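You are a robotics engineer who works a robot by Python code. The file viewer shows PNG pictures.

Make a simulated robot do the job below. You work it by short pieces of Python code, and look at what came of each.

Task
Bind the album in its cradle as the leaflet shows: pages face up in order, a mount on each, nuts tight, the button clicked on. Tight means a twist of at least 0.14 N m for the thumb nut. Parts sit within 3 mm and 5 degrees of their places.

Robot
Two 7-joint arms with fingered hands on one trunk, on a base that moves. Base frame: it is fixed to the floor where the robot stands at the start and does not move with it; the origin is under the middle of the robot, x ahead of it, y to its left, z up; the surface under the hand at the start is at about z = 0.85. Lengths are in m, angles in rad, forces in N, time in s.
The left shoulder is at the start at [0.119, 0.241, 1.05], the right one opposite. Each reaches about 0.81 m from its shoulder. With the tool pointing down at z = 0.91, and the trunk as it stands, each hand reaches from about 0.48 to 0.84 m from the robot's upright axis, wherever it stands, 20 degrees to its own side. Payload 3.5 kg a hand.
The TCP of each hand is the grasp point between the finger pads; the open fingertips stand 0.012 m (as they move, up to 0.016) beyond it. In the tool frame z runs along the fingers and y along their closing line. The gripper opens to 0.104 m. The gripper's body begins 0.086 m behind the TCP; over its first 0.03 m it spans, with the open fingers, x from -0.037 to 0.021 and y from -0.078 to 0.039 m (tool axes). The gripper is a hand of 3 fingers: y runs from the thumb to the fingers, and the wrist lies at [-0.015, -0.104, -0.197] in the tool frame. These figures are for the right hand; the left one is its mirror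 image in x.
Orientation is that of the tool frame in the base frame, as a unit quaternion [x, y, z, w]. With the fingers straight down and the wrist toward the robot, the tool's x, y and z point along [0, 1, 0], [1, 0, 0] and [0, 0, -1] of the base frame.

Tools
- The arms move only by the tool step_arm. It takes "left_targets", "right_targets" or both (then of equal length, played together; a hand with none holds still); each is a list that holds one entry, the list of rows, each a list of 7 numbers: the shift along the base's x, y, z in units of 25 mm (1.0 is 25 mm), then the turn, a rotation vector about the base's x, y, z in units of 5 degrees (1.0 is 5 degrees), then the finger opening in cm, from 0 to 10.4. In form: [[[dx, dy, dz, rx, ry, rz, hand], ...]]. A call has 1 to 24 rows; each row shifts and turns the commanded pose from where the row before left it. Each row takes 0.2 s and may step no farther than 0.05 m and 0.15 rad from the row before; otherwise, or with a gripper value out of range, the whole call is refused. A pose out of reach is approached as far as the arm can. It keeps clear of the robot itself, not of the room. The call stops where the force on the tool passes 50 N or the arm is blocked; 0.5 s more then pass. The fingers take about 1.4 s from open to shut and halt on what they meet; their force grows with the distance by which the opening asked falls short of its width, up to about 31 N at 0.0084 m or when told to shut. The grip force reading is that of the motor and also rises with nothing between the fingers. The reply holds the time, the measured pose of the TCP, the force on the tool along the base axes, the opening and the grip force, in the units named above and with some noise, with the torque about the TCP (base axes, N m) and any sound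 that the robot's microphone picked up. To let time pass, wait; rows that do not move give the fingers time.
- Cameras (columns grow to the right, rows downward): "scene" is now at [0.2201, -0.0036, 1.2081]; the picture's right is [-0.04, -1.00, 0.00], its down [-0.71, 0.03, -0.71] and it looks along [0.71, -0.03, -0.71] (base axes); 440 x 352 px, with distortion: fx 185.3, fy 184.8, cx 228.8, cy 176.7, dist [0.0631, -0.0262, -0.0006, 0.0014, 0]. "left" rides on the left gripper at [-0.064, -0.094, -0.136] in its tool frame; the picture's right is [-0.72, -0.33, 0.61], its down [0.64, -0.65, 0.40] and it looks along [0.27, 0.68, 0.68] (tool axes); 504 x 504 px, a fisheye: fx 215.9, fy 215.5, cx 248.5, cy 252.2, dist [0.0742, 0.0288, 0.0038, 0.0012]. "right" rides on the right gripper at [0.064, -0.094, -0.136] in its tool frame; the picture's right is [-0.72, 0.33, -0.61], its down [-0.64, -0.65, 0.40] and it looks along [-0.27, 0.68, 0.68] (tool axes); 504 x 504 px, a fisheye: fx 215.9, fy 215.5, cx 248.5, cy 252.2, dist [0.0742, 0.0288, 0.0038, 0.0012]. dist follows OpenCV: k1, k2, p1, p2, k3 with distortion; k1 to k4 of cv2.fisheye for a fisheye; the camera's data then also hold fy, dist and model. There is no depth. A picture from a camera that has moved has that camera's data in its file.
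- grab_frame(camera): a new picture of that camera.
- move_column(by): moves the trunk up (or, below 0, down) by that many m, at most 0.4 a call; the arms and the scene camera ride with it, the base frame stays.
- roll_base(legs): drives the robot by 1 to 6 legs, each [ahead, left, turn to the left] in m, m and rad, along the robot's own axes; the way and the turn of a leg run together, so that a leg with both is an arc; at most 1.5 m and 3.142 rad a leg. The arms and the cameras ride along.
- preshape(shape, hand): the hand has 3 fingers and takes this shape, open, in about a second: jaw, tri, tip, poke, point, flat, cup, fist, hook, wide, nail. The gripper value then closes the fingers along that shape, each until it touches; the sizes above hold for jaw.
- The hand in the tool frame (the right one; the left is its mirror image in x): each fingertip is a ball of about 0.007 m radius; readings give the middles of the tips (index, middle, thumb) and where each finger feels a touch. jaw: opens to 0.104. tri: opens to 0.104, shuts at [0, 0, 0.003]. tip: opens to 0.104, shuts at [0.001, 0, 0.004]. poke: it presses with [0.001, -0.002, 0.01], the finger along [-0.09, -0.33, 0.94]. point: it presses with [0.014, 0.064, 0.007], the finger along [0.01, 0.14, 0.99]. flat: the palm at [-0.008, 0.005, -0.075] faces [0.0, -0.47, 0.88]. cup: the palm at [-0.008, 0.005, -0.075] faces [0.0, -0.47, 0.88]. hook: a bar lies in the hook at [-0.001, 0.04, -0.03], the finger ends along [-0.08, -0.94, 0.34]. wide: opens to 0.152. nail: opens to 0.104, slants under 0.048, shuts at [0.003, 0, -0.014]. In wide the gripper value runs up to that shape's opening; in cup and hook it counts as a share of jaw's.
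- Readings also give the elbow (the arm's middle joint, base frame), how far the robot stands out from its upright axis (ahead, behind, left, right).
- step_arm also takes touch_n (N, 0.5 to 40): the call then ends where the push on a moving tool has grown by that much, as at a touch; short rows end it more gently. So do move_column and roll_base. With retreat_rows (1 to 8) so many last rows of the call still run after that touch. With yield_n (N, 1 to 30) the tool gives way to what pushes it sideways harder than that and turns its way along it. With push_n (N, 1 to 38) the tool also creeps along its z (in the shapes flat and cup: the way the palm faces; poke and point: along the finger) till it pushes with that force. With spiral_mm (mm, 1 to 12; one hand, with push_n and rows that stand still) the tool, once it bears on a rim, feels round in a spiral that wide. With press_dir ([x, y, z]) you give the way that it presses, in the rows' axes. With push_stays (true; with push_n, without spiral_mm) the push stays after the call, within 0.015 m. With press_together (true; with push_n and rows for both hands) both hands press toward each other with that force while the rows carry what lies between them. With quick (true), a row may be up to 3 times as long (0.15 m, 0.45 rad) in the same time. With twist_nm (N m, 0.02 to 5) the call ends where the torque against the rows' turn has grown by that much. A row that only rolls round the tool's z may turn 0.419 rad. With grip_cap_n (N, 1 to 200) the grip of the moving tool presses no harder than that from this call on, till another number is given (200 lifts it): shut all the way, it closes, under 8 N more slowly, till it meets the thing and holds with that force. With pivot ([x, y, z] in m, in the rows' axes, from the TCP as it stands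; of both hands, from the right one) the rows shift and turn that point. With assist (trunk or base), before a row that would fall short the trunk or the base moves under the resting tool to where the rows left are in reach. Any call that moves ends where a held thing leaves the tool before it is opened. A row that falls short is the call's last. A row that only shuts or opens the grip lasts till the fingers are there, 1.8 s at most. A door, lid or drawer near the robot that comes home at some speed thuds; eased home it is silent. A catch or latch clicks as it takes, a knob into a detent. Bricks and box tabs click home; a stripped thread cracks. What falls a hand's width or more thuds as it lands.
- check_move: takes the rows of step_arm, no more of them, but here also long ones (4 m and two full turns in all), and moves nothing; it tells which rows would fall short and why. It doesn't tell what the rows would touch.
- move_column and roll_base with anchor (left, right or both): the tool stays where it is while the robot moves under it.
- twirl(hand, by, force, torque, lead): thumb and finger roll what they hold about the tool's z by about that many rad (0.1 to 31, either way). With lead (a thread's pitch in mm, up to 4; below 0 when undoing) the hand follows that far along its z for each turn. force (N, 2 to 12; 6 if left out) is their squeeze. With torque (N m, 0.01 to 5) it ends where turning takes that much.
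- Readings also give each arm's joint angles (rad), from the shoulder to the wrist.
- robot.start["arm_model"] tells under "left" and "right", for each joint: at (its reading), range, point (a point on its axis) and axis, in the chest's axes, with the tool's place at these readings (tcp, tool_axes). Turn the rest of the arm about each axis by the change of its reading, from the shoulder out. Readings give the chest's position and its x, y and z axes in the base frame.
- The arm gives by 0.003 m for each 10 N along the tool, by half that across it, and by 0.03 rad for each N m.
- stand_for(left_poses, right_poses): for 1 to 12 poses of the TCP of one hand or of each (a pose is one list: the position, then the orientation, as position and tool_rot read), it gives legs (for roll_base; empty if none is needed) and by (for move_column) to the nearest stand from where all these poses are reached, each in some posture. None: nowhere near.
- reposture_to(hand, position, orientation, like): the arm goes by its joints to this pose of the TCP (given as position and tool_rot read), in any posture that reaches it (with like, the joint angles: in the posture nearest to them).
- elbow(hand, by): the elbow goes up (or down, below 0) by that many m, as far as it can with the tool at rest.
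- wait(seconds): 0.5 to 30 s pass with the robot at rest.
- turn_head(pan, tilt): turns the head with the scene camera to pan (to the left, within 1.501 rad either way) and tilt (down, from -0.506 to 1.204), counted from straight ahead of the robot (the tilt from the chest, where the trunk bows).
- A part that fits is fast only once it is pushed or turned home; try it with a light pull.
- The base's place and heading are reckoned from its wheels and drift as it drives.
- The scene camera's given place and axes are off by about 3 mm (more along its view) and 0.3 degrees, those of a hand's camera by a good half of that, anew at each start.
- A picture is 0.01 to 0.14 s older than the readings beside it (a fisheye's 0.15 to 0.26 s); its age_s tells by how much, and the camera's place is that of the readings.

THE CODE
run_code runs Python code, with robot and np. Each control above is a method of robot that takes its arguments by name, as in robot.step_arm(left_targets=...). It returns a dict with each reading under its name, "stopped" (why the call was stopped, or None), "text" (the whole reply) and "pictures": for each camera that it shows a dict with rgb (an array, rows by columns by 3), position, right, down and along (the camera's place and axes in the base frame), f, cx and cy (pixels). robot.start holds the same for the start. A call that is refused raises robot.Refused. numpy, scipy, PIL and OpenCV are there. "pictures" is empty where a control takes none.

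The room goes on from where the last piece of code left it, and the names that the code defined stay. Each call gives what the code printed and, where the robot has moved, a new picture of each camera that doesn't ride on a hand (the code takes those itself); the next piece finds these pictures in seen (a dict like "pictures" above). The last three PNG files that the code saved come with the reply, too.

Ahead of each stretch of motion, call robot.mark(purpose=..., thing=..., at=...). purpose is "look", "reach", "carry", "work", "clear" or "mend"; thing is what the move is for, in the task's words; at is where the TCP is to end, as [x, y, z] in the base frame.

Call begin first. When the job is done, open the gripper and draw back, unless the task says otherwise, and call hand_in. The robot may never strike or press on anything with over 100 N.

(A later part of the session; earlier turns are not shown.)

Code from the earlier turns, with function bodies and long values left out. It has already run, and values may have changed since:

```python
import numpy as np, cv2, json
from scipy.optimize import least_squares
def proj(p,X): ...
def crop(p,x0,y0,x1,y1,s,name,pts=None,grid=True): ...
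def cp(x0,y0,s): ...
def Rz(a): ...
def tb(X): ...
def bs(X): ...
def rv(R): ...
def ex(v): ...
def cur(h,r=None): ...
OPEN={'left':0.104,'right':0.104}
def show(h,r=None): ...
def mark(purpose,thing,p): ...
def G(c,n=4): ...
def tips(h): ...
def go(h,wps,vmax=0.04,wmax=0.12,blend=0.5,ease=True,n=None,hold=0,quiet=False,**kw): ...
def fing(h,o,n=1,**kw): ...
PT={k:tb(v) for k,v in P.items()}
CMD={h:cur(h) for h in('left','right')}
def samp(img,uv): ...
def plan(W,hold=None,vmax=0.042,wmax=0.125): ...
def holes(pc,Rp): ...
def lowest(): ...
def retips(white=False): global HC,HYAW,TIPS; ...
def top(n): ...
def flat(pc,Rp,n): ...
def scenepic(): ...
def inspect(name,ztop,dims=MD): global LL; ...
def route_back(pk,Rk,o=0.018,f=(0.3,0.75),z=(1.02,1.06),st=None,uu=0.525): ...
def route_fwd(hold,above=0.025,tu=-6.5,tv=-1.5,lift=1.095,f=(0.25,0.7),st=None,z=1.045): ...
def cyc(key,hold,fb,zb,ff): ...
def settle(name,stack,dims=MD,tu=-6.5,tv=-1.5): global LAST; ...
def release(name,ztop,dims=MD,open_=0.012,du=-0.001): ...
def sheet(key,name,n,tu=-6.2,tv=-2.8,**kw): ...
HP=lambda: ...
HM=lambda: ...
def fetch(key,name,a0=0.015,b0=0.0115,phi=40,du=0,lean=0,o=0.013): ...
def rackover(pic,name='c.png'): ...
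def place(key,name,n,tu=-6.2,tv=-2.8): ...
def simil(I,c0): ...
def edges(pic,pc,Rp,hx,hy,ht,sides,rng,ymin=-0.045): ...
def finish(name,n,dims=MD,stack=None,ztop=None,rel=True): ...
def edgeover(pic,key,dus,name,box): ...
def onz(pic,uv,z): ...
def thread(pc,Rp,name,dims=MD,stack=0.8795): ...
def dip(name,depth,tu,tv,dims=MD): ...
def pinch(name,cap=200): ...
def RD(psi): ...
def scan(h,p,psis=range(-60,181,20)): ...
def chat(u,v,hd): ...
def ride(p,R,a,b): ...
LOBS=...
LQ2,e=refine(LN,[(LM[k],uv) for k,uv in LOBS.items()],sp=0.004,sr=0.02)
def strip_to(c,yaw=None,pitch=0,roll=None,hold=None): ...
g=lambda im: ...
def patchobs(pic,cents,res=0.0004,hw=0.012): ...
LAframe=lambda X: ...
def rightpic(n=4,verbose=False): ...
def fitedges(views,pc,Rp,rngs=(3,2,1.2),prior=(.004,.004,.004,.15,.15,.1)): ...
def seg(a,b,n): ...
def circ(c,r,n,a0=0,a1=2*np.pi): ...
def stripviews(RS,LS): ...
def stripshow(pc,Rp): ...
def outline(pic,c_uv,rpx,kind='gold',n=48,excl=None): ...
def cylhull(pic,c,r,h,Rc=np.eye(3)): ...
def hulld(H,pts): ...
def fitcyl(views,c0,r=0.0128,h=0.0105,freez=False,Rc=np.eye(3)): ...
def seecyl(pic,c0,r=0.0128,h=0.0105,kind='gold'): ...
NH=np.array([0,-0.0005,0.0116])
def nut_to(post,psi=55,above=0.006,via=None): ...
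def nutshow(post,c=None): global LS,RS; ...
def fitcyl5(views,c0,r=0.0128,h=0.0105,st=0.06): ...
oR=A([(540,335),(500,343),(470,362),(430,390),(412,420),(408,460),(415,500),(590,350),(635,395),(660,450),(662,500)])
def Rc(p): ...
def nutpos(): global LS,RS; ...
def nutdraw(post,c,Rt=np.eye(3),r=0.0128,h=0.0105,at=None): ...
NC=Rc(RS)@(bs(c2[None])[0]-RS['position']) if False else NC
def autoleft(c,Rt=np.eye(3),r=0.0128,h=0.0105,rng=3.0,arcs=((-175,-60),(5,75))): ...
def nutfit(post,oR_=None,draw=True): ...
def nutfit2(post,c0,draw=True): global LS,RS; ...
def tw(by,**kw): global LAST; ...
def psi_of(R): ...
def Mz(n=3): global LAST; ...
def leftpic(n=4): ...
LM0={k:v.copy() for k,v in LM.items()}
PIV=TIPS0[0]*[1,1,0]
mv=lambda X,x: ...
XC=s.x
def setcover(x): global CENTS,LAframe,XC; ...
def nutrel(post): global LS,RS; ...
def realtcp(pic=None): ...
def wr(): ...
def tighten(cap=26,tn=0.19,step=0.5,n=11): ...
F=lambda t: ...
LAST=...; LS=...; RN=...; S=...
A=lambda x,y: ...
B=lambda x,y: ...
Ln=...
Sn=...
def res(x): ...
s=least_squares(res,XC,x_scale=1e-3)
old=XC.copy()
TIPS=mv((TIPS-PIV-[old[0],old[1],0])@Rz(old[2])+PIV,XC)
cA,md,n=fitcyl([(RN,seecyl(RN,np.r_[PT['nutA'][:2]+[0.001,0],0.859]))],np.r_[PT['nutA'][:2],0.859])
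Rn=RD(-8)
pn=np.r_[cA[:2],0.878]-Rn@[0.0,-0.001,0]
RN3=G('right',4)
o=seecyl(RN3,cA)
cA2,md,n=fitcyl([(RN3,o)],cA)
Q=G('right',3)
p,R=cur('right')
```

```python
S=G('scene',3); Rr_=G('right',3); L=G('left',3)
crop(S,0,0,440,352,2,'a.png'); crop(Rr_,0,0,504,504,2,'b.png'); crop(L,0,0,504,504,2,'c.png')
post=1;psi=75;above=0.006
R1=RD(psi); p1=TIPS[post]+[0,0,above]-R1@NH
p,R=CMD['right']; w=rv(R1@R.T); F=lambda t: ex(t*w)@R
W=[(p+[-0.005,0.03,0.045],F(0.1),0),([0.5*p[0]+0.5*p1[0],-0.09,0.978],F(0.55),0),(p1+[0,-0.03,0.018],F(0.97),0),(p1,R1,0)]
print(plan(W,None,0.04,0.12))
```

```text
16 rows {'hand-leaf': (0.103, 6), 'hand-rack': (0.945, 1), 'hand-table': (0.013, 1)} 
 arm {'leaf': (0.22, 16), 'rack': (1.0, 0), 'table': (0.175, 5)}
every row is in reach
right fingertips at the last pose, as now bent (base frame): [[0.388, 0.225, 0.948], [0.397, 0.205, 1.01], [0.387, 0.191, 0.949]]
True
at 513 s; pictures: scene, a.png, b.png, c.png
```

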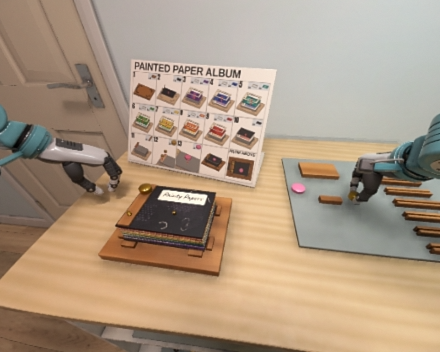

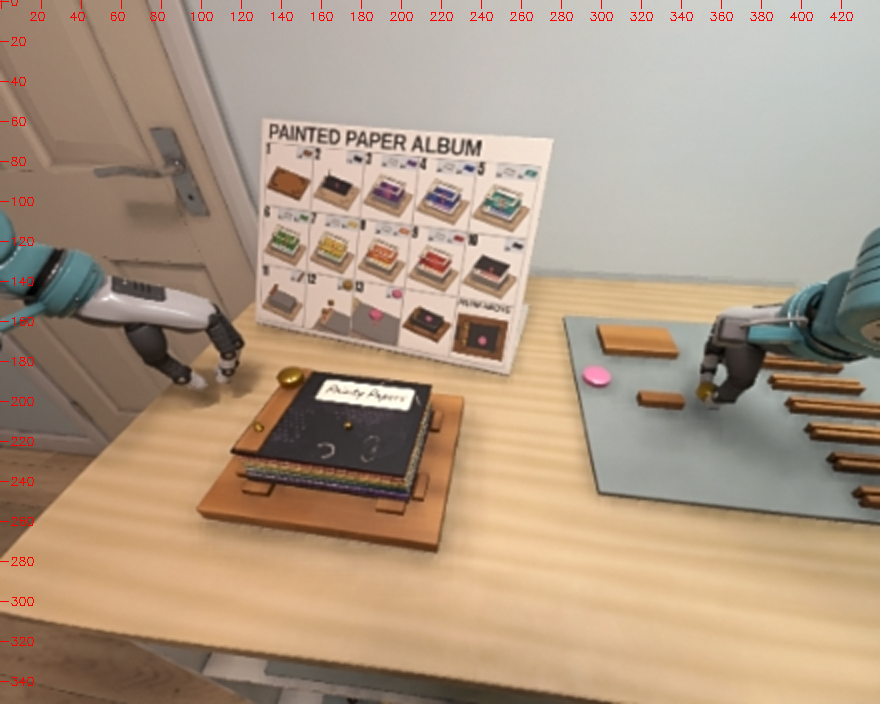

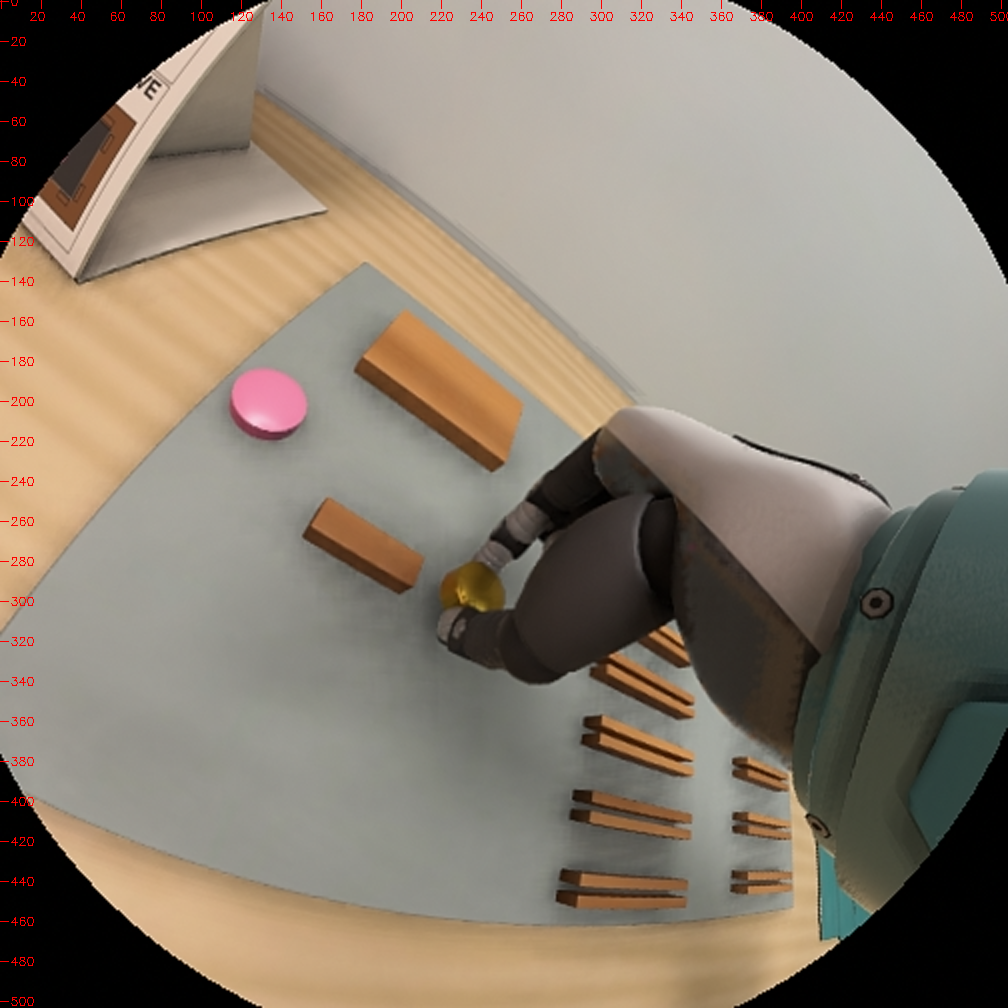

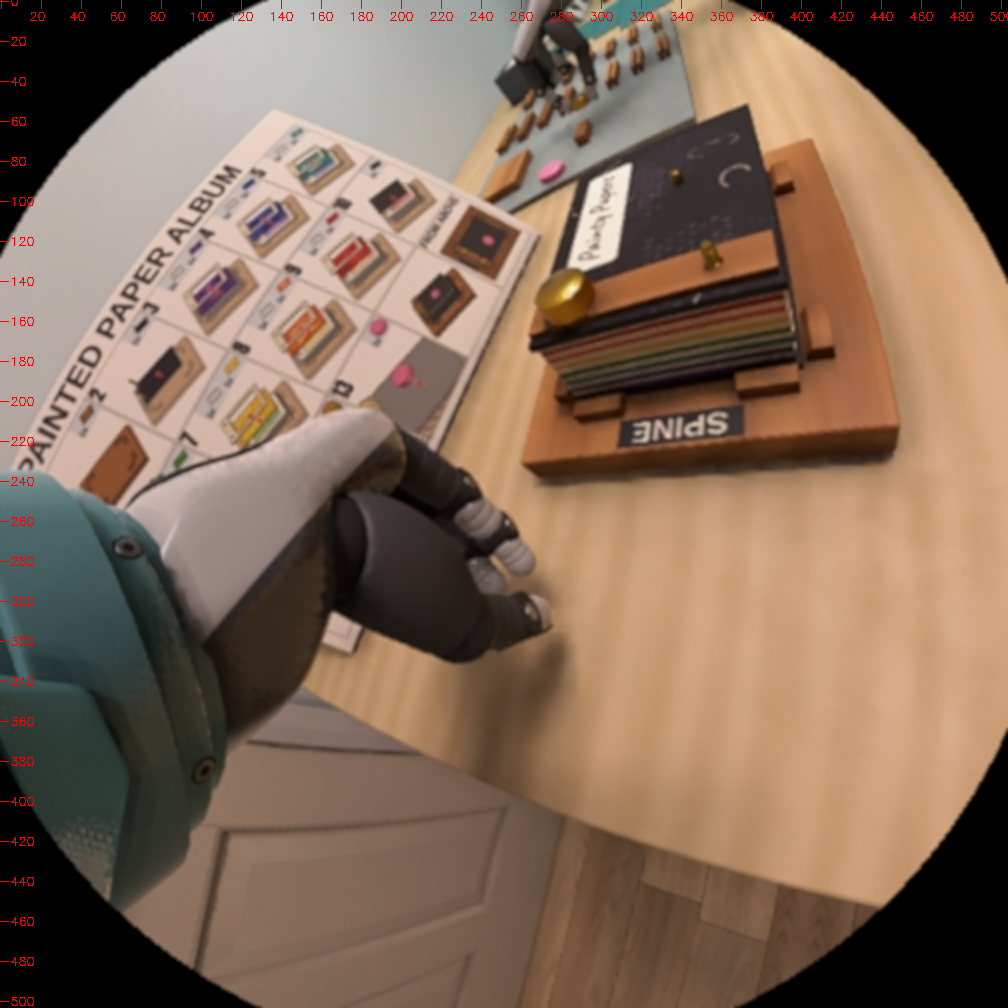

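```python
oR=oR+np.array([-0.6,-1.0])
ok=nut_to(1,psi=75)
c=nutfit(1)
print(wr())
```

```text
16 rows {'hand-leaf': (0.103, 6), 'hand-rack': (0.945, 1), 'hand-table': (0.013, 1)} 
 arm {'leaf': (0.22, 16), 'rack': (1.0, 0), 'table': (0.175, 5)}
every row is in reach
right fingertips at the last pose, as now bent (base frame): [[0.388, 0.225, 0.948], [0.397, 0.205, 1.01], [0.387, 0.191, 0.949]]
  > right_touch: [[-0.0009, 0.0133, 0.0039], -, [0.0001, -0.0129, 0.0001]]
  > right joints allow a turn about the tool's z of: [1.745, -1.571]
right t 516.1 p [0.4299 0.1099 0.9505] F [-0.6 -0.2 -0.7] M [ 0.02  0.03 -0.02] open 0.021 gf 14.0 q [1.815, 0.082, -1.194, 1.691, 1.21, -1.419, 0.593] stop None
nut-tip [-3.03 -2.43 10.17] [-7.1163 11.8507] 0.46 61
psi 74.4 Mz -0.02 F [-0.5, -0.3, -0.7] tips [[-0.0006, 0.0174, 0.0043], [-0.0095, -0.0024, -0.0586], [-0.0001, -0.0174, 0.0034]] touch [[-0.0009, 0.0133, 0.0039], None, [0.0001, -0.0129, 0.0001]] gf 14.0
at 516 s; pictures: scene, a.png, b.png
```

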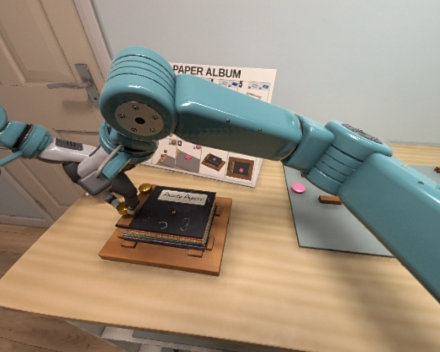

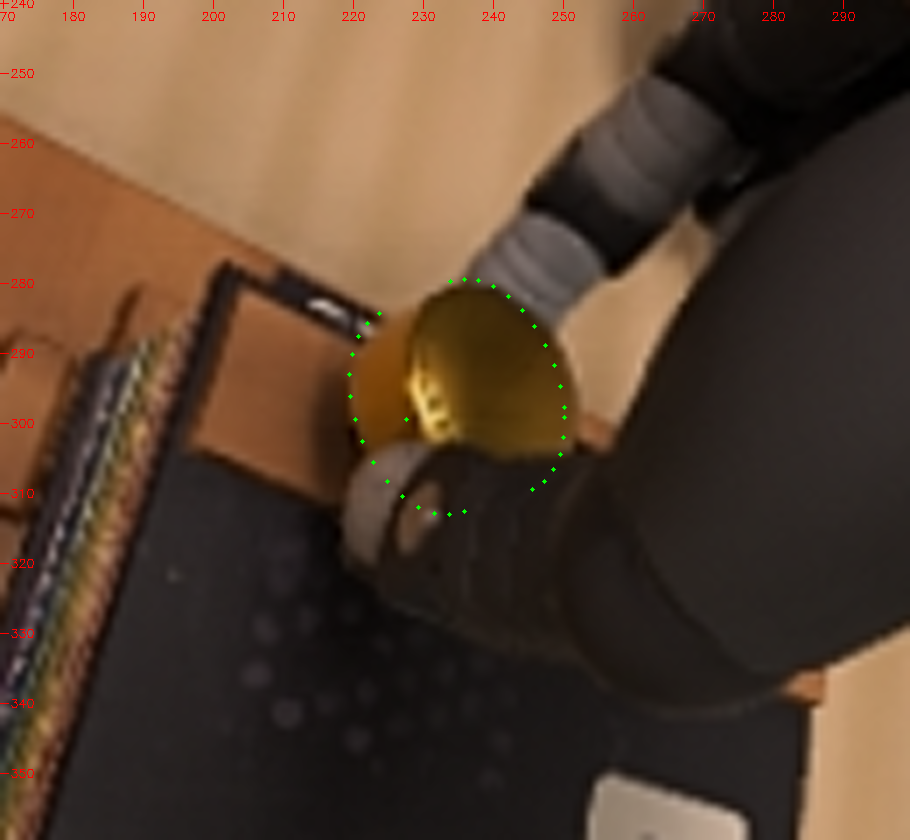

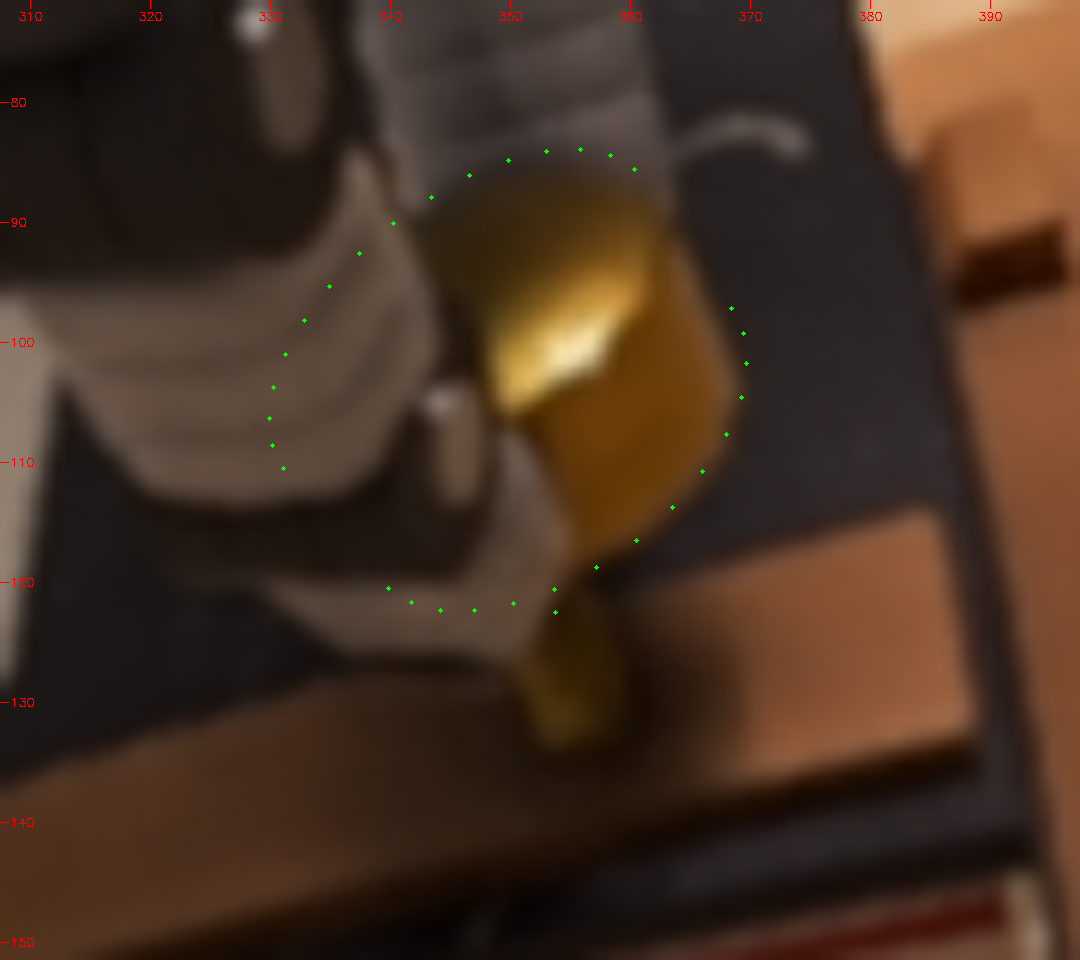

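```python
c0=nutpos(); print('right only',(c0-TIPS[1])*1e3, 'read',(cur('right')[0]+cur('right')[1]@NH-TIPS[1])*1e3)
RS=rightpic(6,True); LS=leftpic(6)
crop(LS,330,75,385,140,16,'b.png',np.vstack([cylhull(LS,c0,0.0128,0.0105)[::2,0],proj(LS,bs(TIPS[1:])),proj(LS,bs(np.r_[TIPS[1][:2],0.926][None]))]))
crop(RS,205,268,265,325,16,'a.png',oR)
```

```text
right only [ 0.0992 -2.3036  8.6382] read [-0.6419  0.2054  4.7044]
[([0.4164268118189858, 0.04038481898923001], 0.88, np.float64(-1.2), np.float64(1.5)), ([0.4497457692414577, 0.08265593295940477], 0.58, np.float64(-1.7), np.float64(0.5)), ([0.473170634970443, -0.0217532412810757], 0.89, np.float64(-2.5), np.float64(2.6)), ([0.4981345346492859, -0.023096265042840878], 0.9, np.float64(-3.7), np.float64(2.5)), ([0.5056300571853852, 0.0045409768946395685], 0.86, np.float64(-3.7), np.float64(1.5)), ([0.47822040431468005, 0.07211102151137372], 0.96, np.float64(-2.4), np.float64(0.3))]
[[-0.1, 0.2], [-0.1, 0.1], [-0.2, 0.2], [0.3, -0.0], [0.3, -0.4], [-0.0, -0.2]] [-0.2941 -1.5315  3.2537]
at 516 s; pictures: b.png, a.png
```

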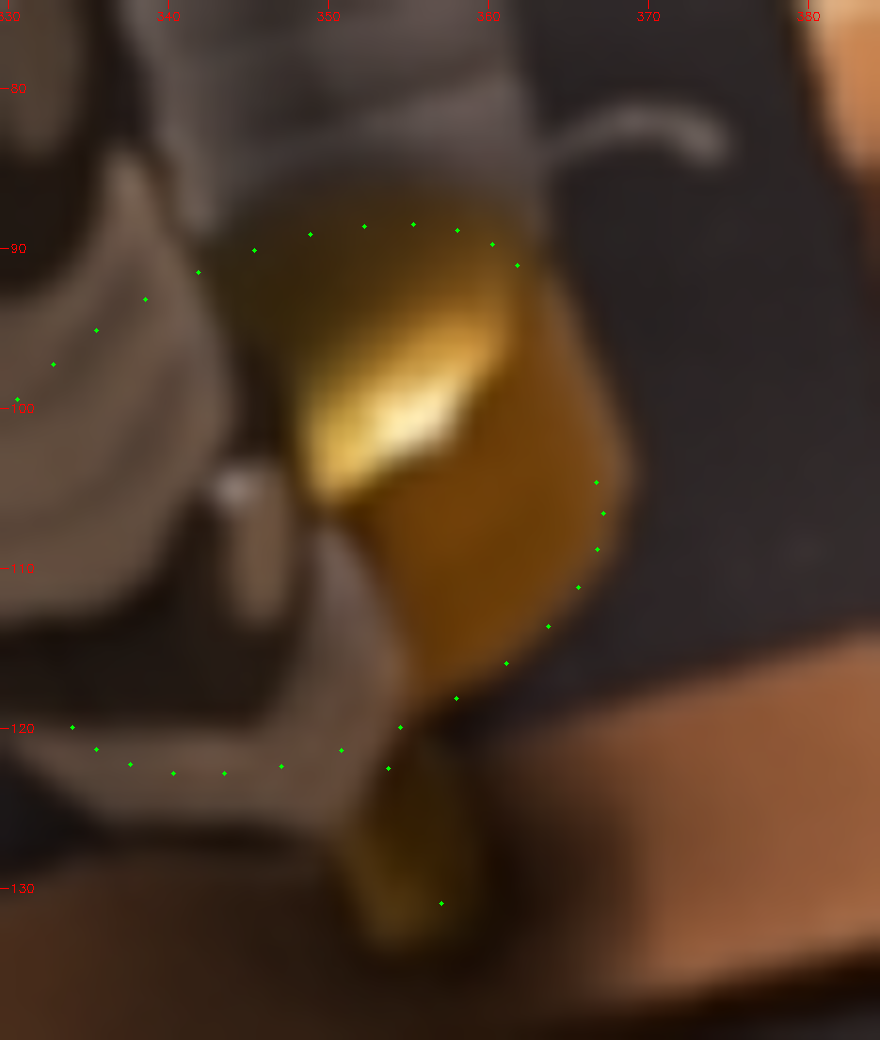

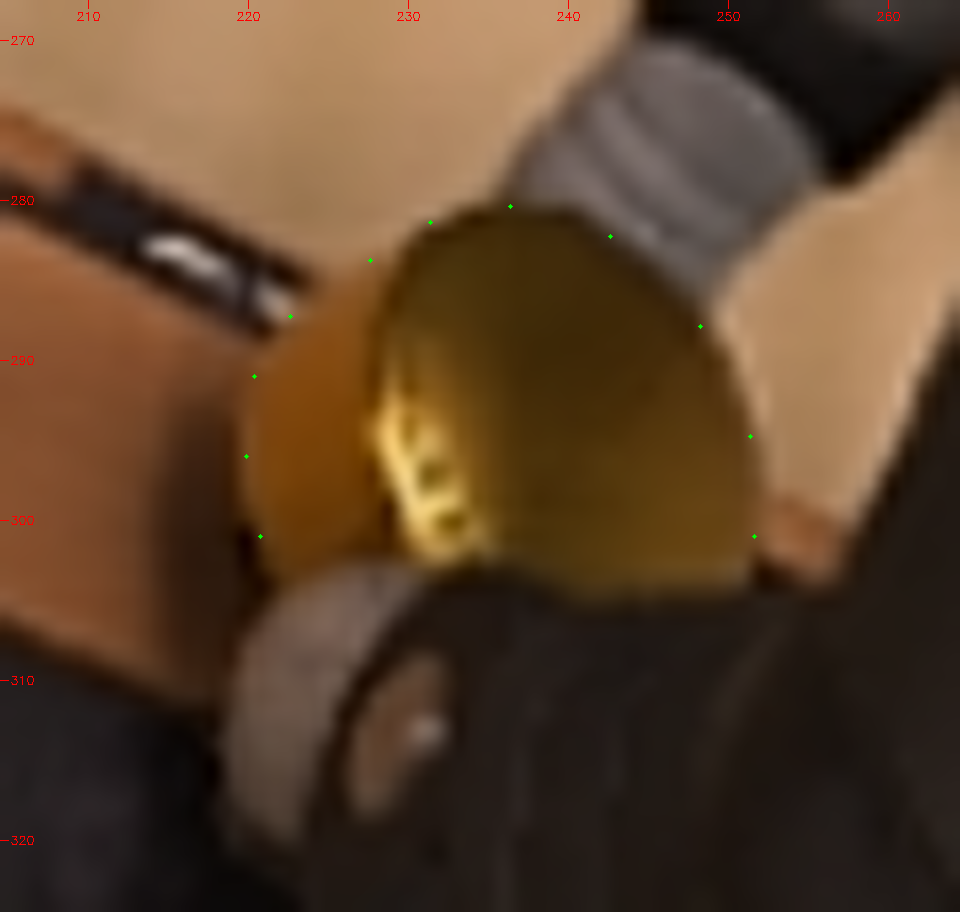

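```python
def snapL(pts,cen,rng=2.0):
    out=[]
    for p in np.array(pts,float):
        N=p-cen; N/=np.linalg.norm(N)
        d=np.arange(-rng-1,rng+1.01,.25); I=samp(LS['rgbf'],p+d[:,None]*N); g=np.linalg.norm(I[6:]-I[:-6],axis=1); j=np.argmax(g)
        out.append(p+d[j+3]*N)
    return np.array(out)
oL=snapL([(364.8,93.5),(366.3,97),(367.8,100.5),(368.8,104),(367.8,108),(365.3,111.8),(362,114.8),(358.5,117),(346,87.5),(350,86.2),(354,85.6),(358,86.3),(361,88)],np.array([349,104.]))
print(oL.round(1))
c1=fitcyl([(RS,oR),(LS,oL)],c0,freez=True); print((c1[0]-TIPS[1])*1e3,c1[1:])
c2=fitcyl([(RS,oR),(LS,oL)],c0,h=0.0115,freez=True); print((c2[0]-TIPS[1])*1e3,c2[1:])
c3=fitcyl5([(RS,oR),(LS,oL)],c0,st=0.03); print((c3[0]-TIPS[1])*1e3,c3[1:])
crop(LS,330,75,385,140,16,'b.png',np.vstack([cylhull(LS,c1[0],0.0128,0.0105)[::2,0],oL]))
print(tb(LS['position']), proj(LS,bs(TIPS[1]+np.array([[0,0,0],[0.001,0,0],[0,0.001,0],[0,0,0.001]]))))
```

```text
[[365.2  93.2]
 [366.5  96.9]
 [368.  100.5]
 [368.8 104. ]
 [368.3 108.1]
 [365.8 112. ]
 [362.4 115.1]
 [358.8 117.4]
 [345.8  86.5]
 [350.1  84.5]
 [354.6  83.4]
 [358.3  85.6]
 [361.3  87.6]]
[-1.473  -2.4907 10.0879] (0.37, 24)
[-1.4258 -2.6575  9.3559] (0.36, 24)
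[-1.4846 -2.8486 10.233 ] (array([-8.1373,  2.4182]), 0.33)
[0.4087 0.2598 1.0351] [[353.7664 122.4792]
 [352.4678 122.8946]
 [353.8594 123.2503]
 [353.347  121.4183]]
at 516 s; pictures: b.png
```

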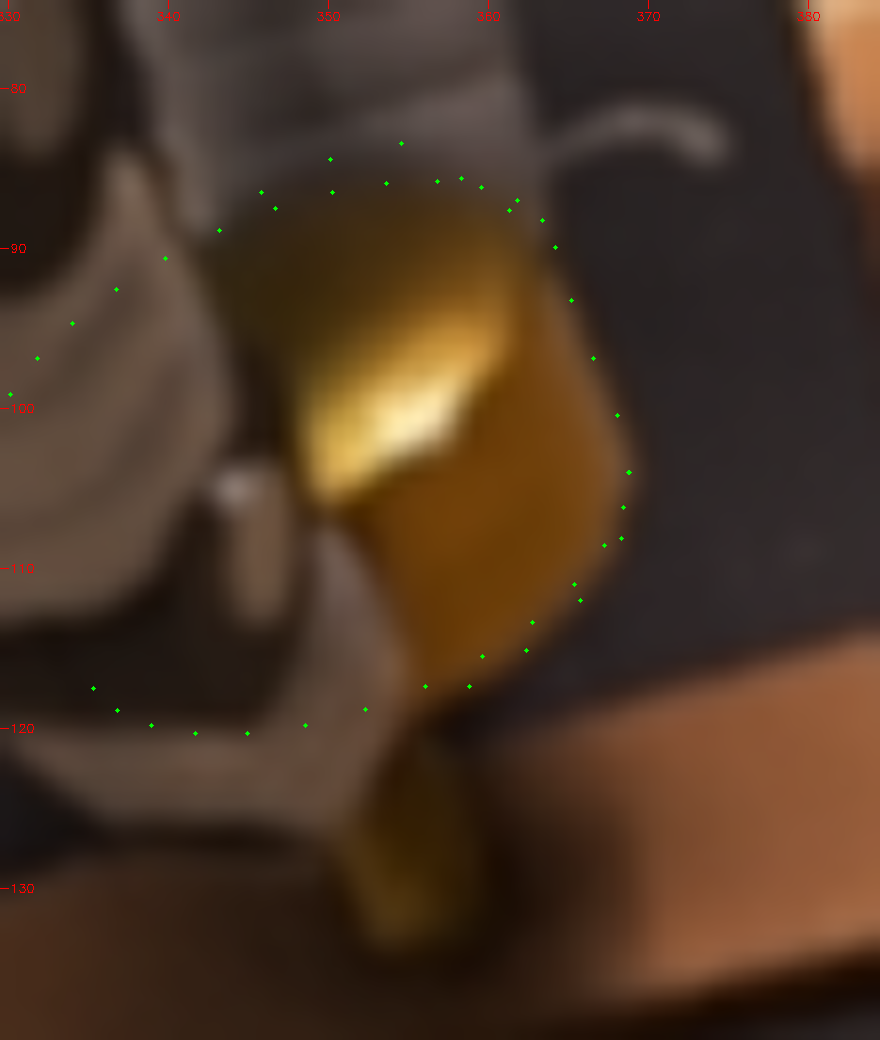

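```python
TIPS[1]=TIPS[1]+[0.0007,0,0]
def nutfitL(post,arcs=((-110,-55),(-35,60))):
    c=nutpos(); c0=c.copy()
    for k in range(3):
        oL=autoleft(c,h=0.0115,rng=3-k*0.7,arcs=arcs); c=fitcyl([(RS,oR),(LS,oL)],c,h=0.0115,freez=True); md=c[1:]; c=c[0]
    print('nut-tip',np.round((c-TIPS[post])*1e3,2),md,'right only',np.round((c0-TIPS[post])*1e3,2)); nutdraw(post,c,h=0.0115); return c
p,R=CMD['right']; d=np.array([0.0021,0.0026,-0.006])
mark('carry','thumb nut',p+d)
go('right',[(p+d,R,0)],vmax=0.005,hold=1,quiet=True); show('right')
c=nutfitL(1)
```

```text
right t 517.0 p [0.4328 0.1121 0.9455] F [-0.1  0.1 -1.1] M [-0.03  0.02  0.02] open 0.021 gf 13.7 q [1.805, 0.08, -1.203, 1.684, 1.197, -1.407, 0.59] stop None
nut-tip [-0.49  1.77  3.35] (0.46, 59) right only [1.06 2.4  1.59]
at 517 s; pictures: scene, a.png, b.png
```

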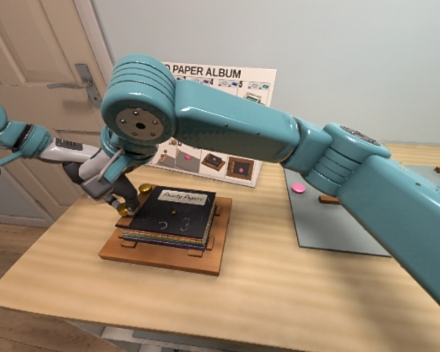

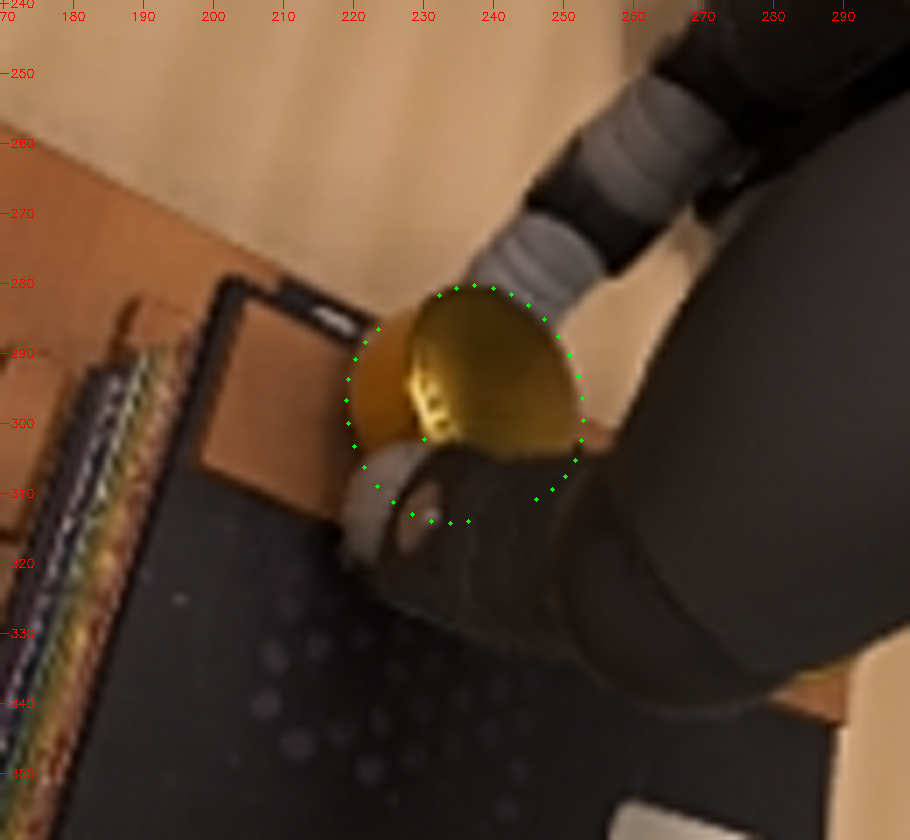

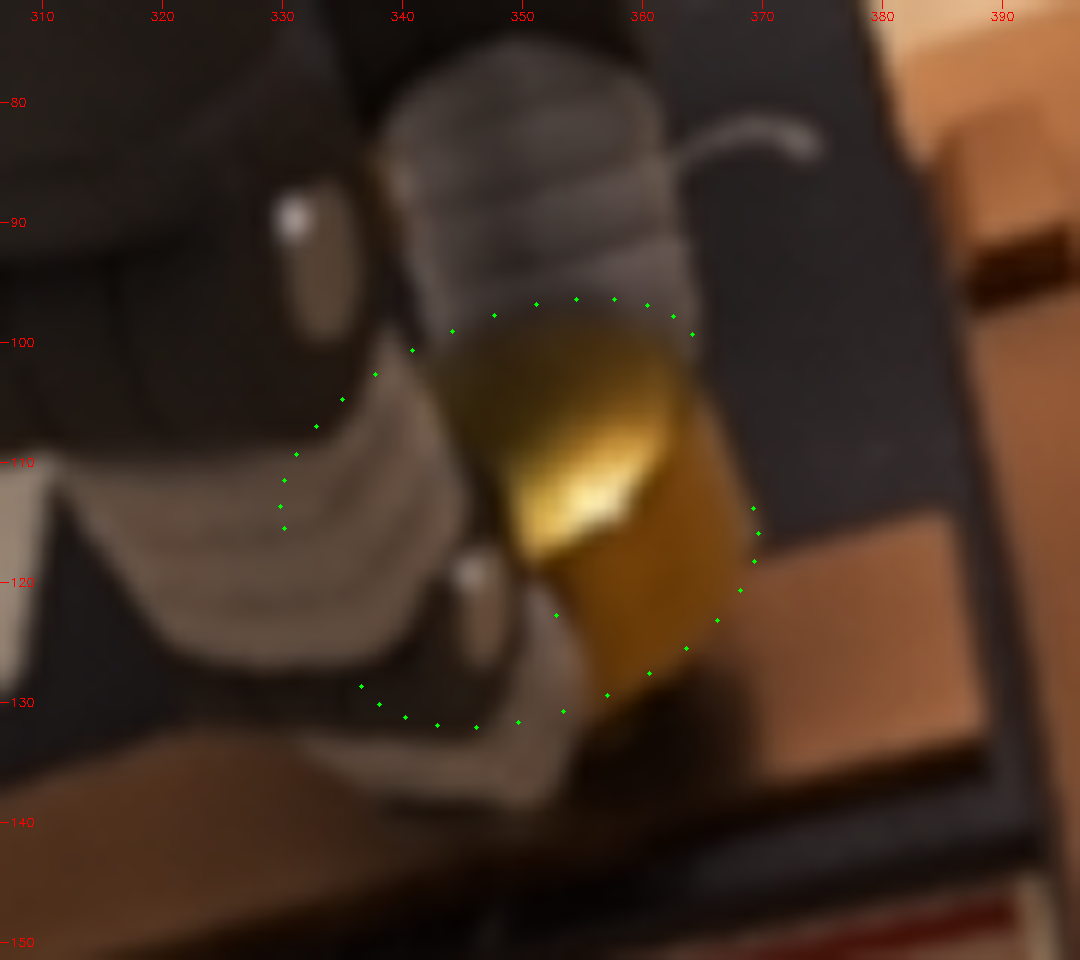

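```python
p,R=CMD['right']; d=np.array([0.0004,-0.0015,-0.0015])
go('right',[(p+d,R,0)],vmax=0.005,hold=1,quiet=True); show('right')
c=nutfitL(1)
```

```text
right t 517.9 p [0.4325 0.1095 0.9438] F [ 0.8  0.1 -1.3] M [-0.04  0.02 -0.03] open 0.021 gf 14.2 q [1.799, 0.087, -1.203, 1.691, 1.197, -1.403, 0.581] stop None
nut-tip [-0.15  0.5   1.46] (0.47, 55) right only [ 0.89  0.88 -0.17]
at 518 s; pictures: scene, a.png, b.png
```

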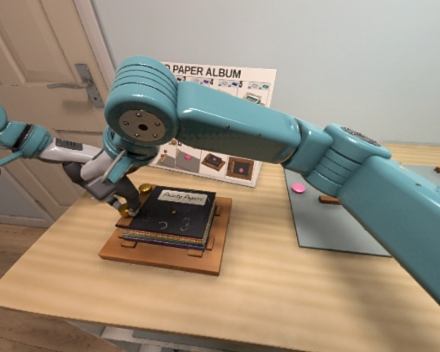

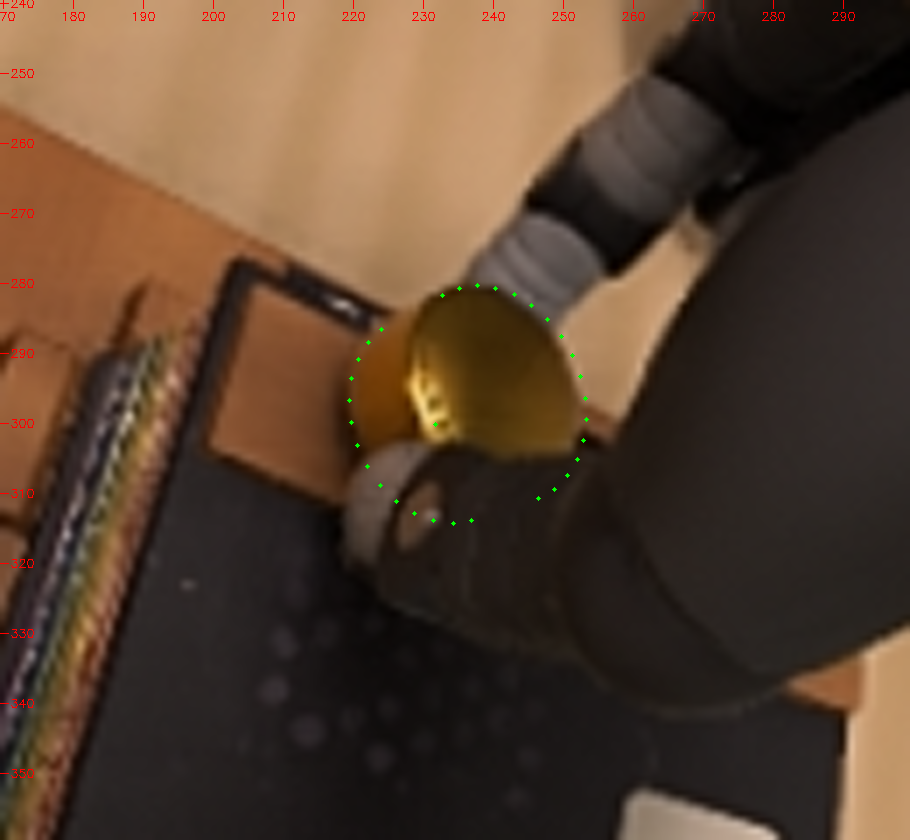

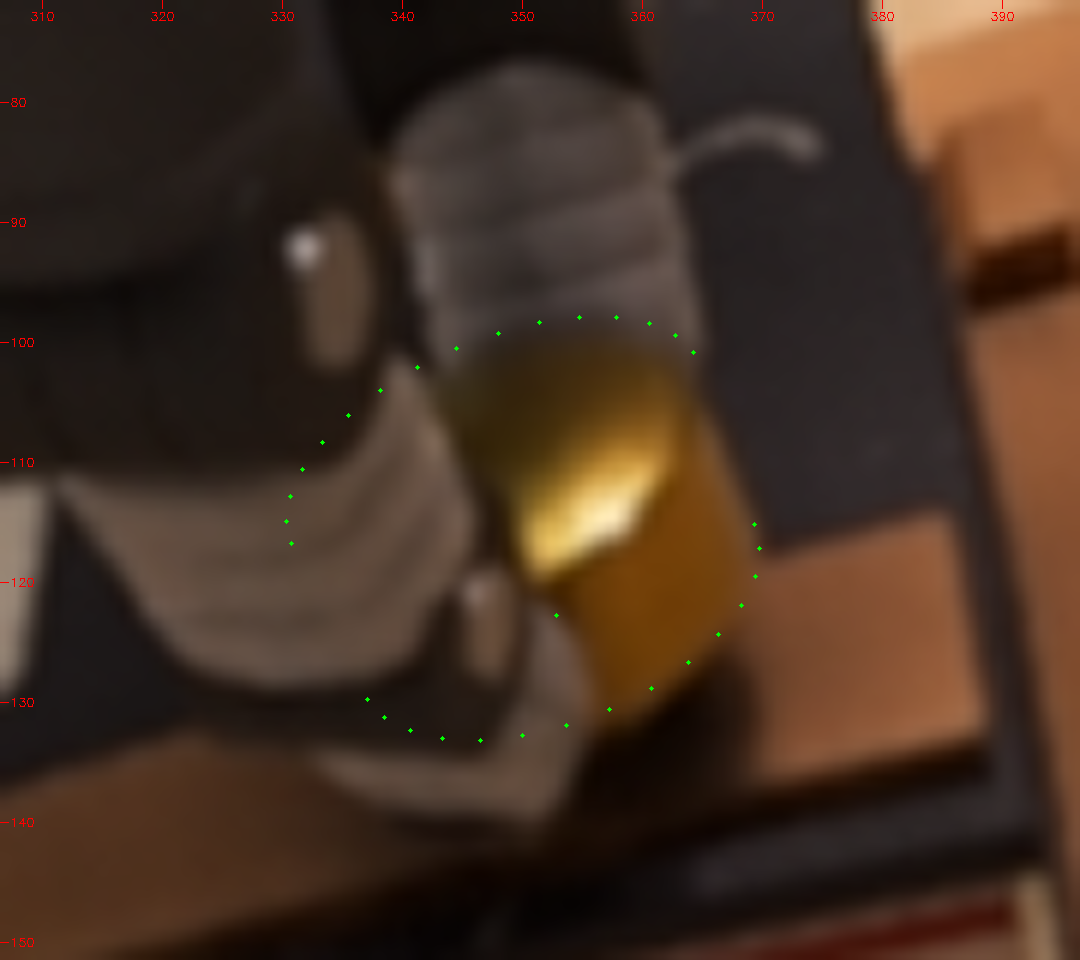

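```python
p,R=cur('right'); mark('work','thumb nut',p-[0,0,0.004])
fing('right',0.0,6,push_n=3); CMD['right']=cur('right')
c=nutfitL(1); print(wr())
```

```text
> left_mean force: [-0.18, -0.03, 0.01]
  > right_mean force: [-0.37, -0.32, 0.25]
  > right_touch: [[-0.0002, 0.0122, 0.0034], -, [-0.0001, -0.0121, 0.0013]]
  > right joints allow a turn about the tool's z of: [1.745, -1.571]
right t 519.3 p [0.4328 0.1102 0.9381] F [ 0.2 -0.5  4. ] M [ 0.03 -0.03 -0.01] open 0.0205 gf 14.2 q [1.789, 0.091, -1.208, 1.7, 1.187, -1.396, 0.585] stop None
nut-tip [ 0.06  0.33 -3.07] (0.46, 57) right only [ 1.07  0.77 -4.82]
psi 74.7 Mz -0.01 F [0.3, -0.4, 4.0] tips [[-0.0001, 0.0158, 0.0027], [-0.0095, -0.0024, -0.0586], [-0.0001, -0.0174, 0.0034]] touch [[-0.0002, 0.0122, 0.0034], None, [-0.0001, -0.0121, 0.0013]] gf 14.2
at 519 s; pictures: scene, a.png, b.png
```

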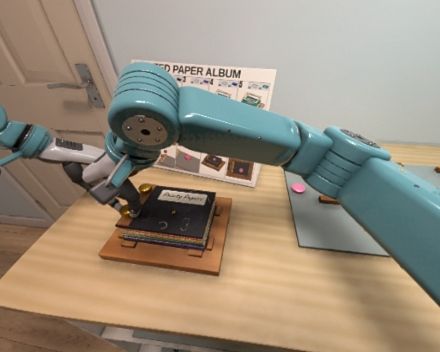

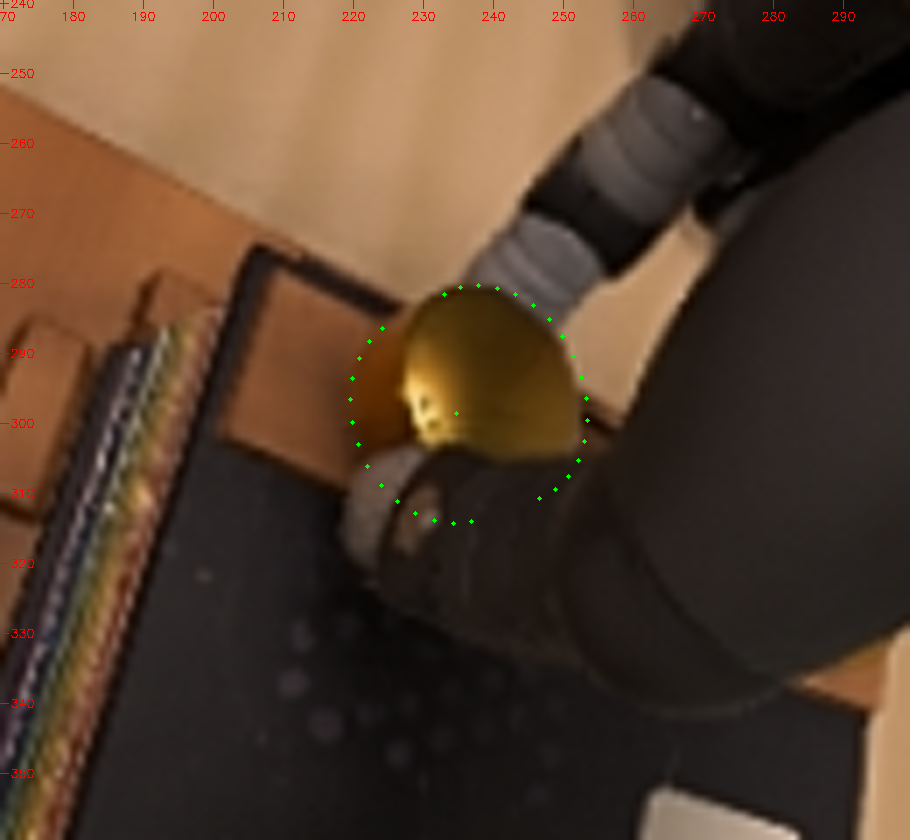

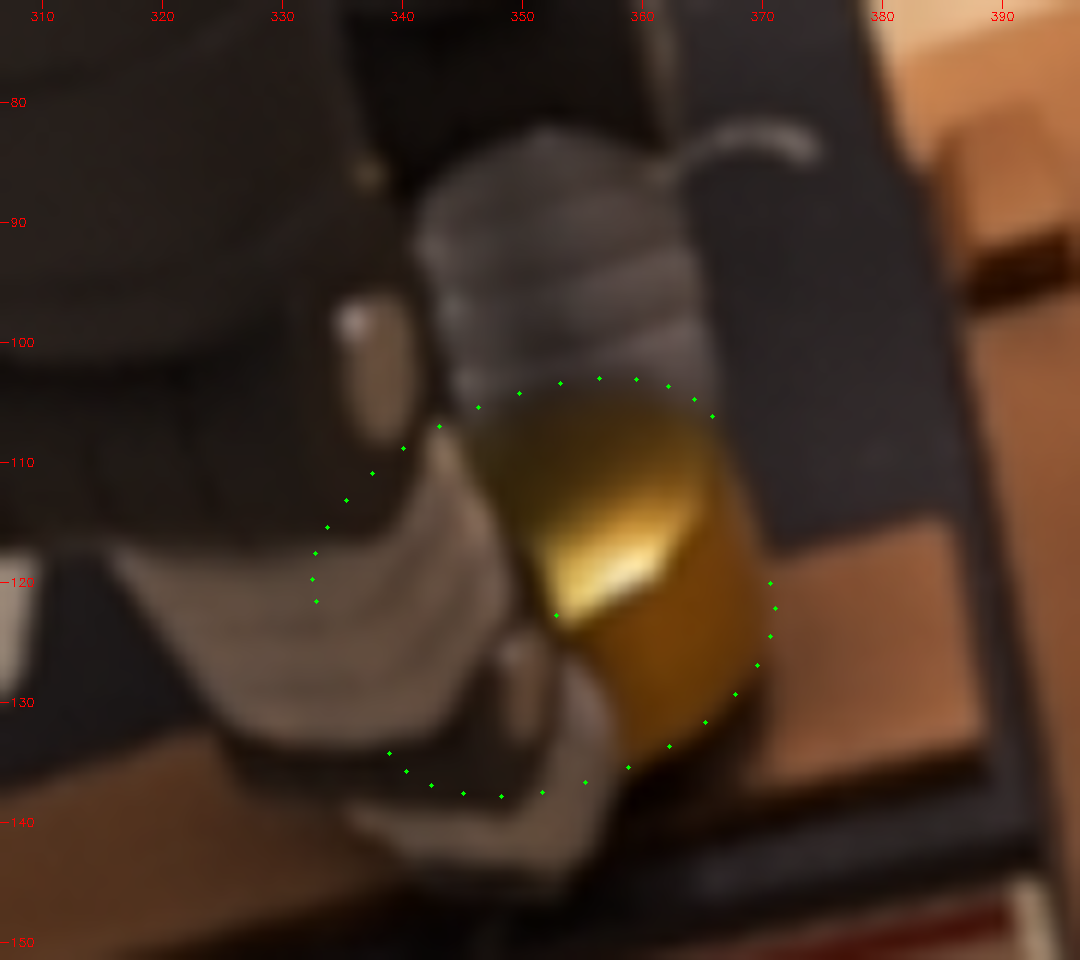

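```python
p,R=cur('right'); mark('work','thumb nut',p-[0,0,0.004])
tw(19,force=9,lead=1.25); print(wr())
c=nutfit2(1,c)
```

```text
right t 574.7 p [0.4334 0.11   0.9336] F [-0.   0.4  0.2] M [ 0.02  0.01 -0.03] open 0.0267 gf 0.0 q [1.78, 0.093, -1.215, 1.702, 1.18, -1.393, 0.585] stop None
[[0.0048, 0.0208, 0.0037], [-0.0088, -0.0023, -0.0506], [-0.0055, -0.0203, 0.0035]] None
['time: 574.7', 'fingers rolled: 19.042', 'strokes: 28']
psi 74.8 Mz -0.03 F [-0.1, 0.4, 0.2] tips [[0.0048, 0.0208, 0.0037], [-0.0088, -0.0023, -0.0506], [-0.0055, -0.0203, 0.0035]] touch None gf 0.0
nut bottom - tip -1.95 med 0.62 25
at 575 s; pictures: scene, a.png, b.png
```

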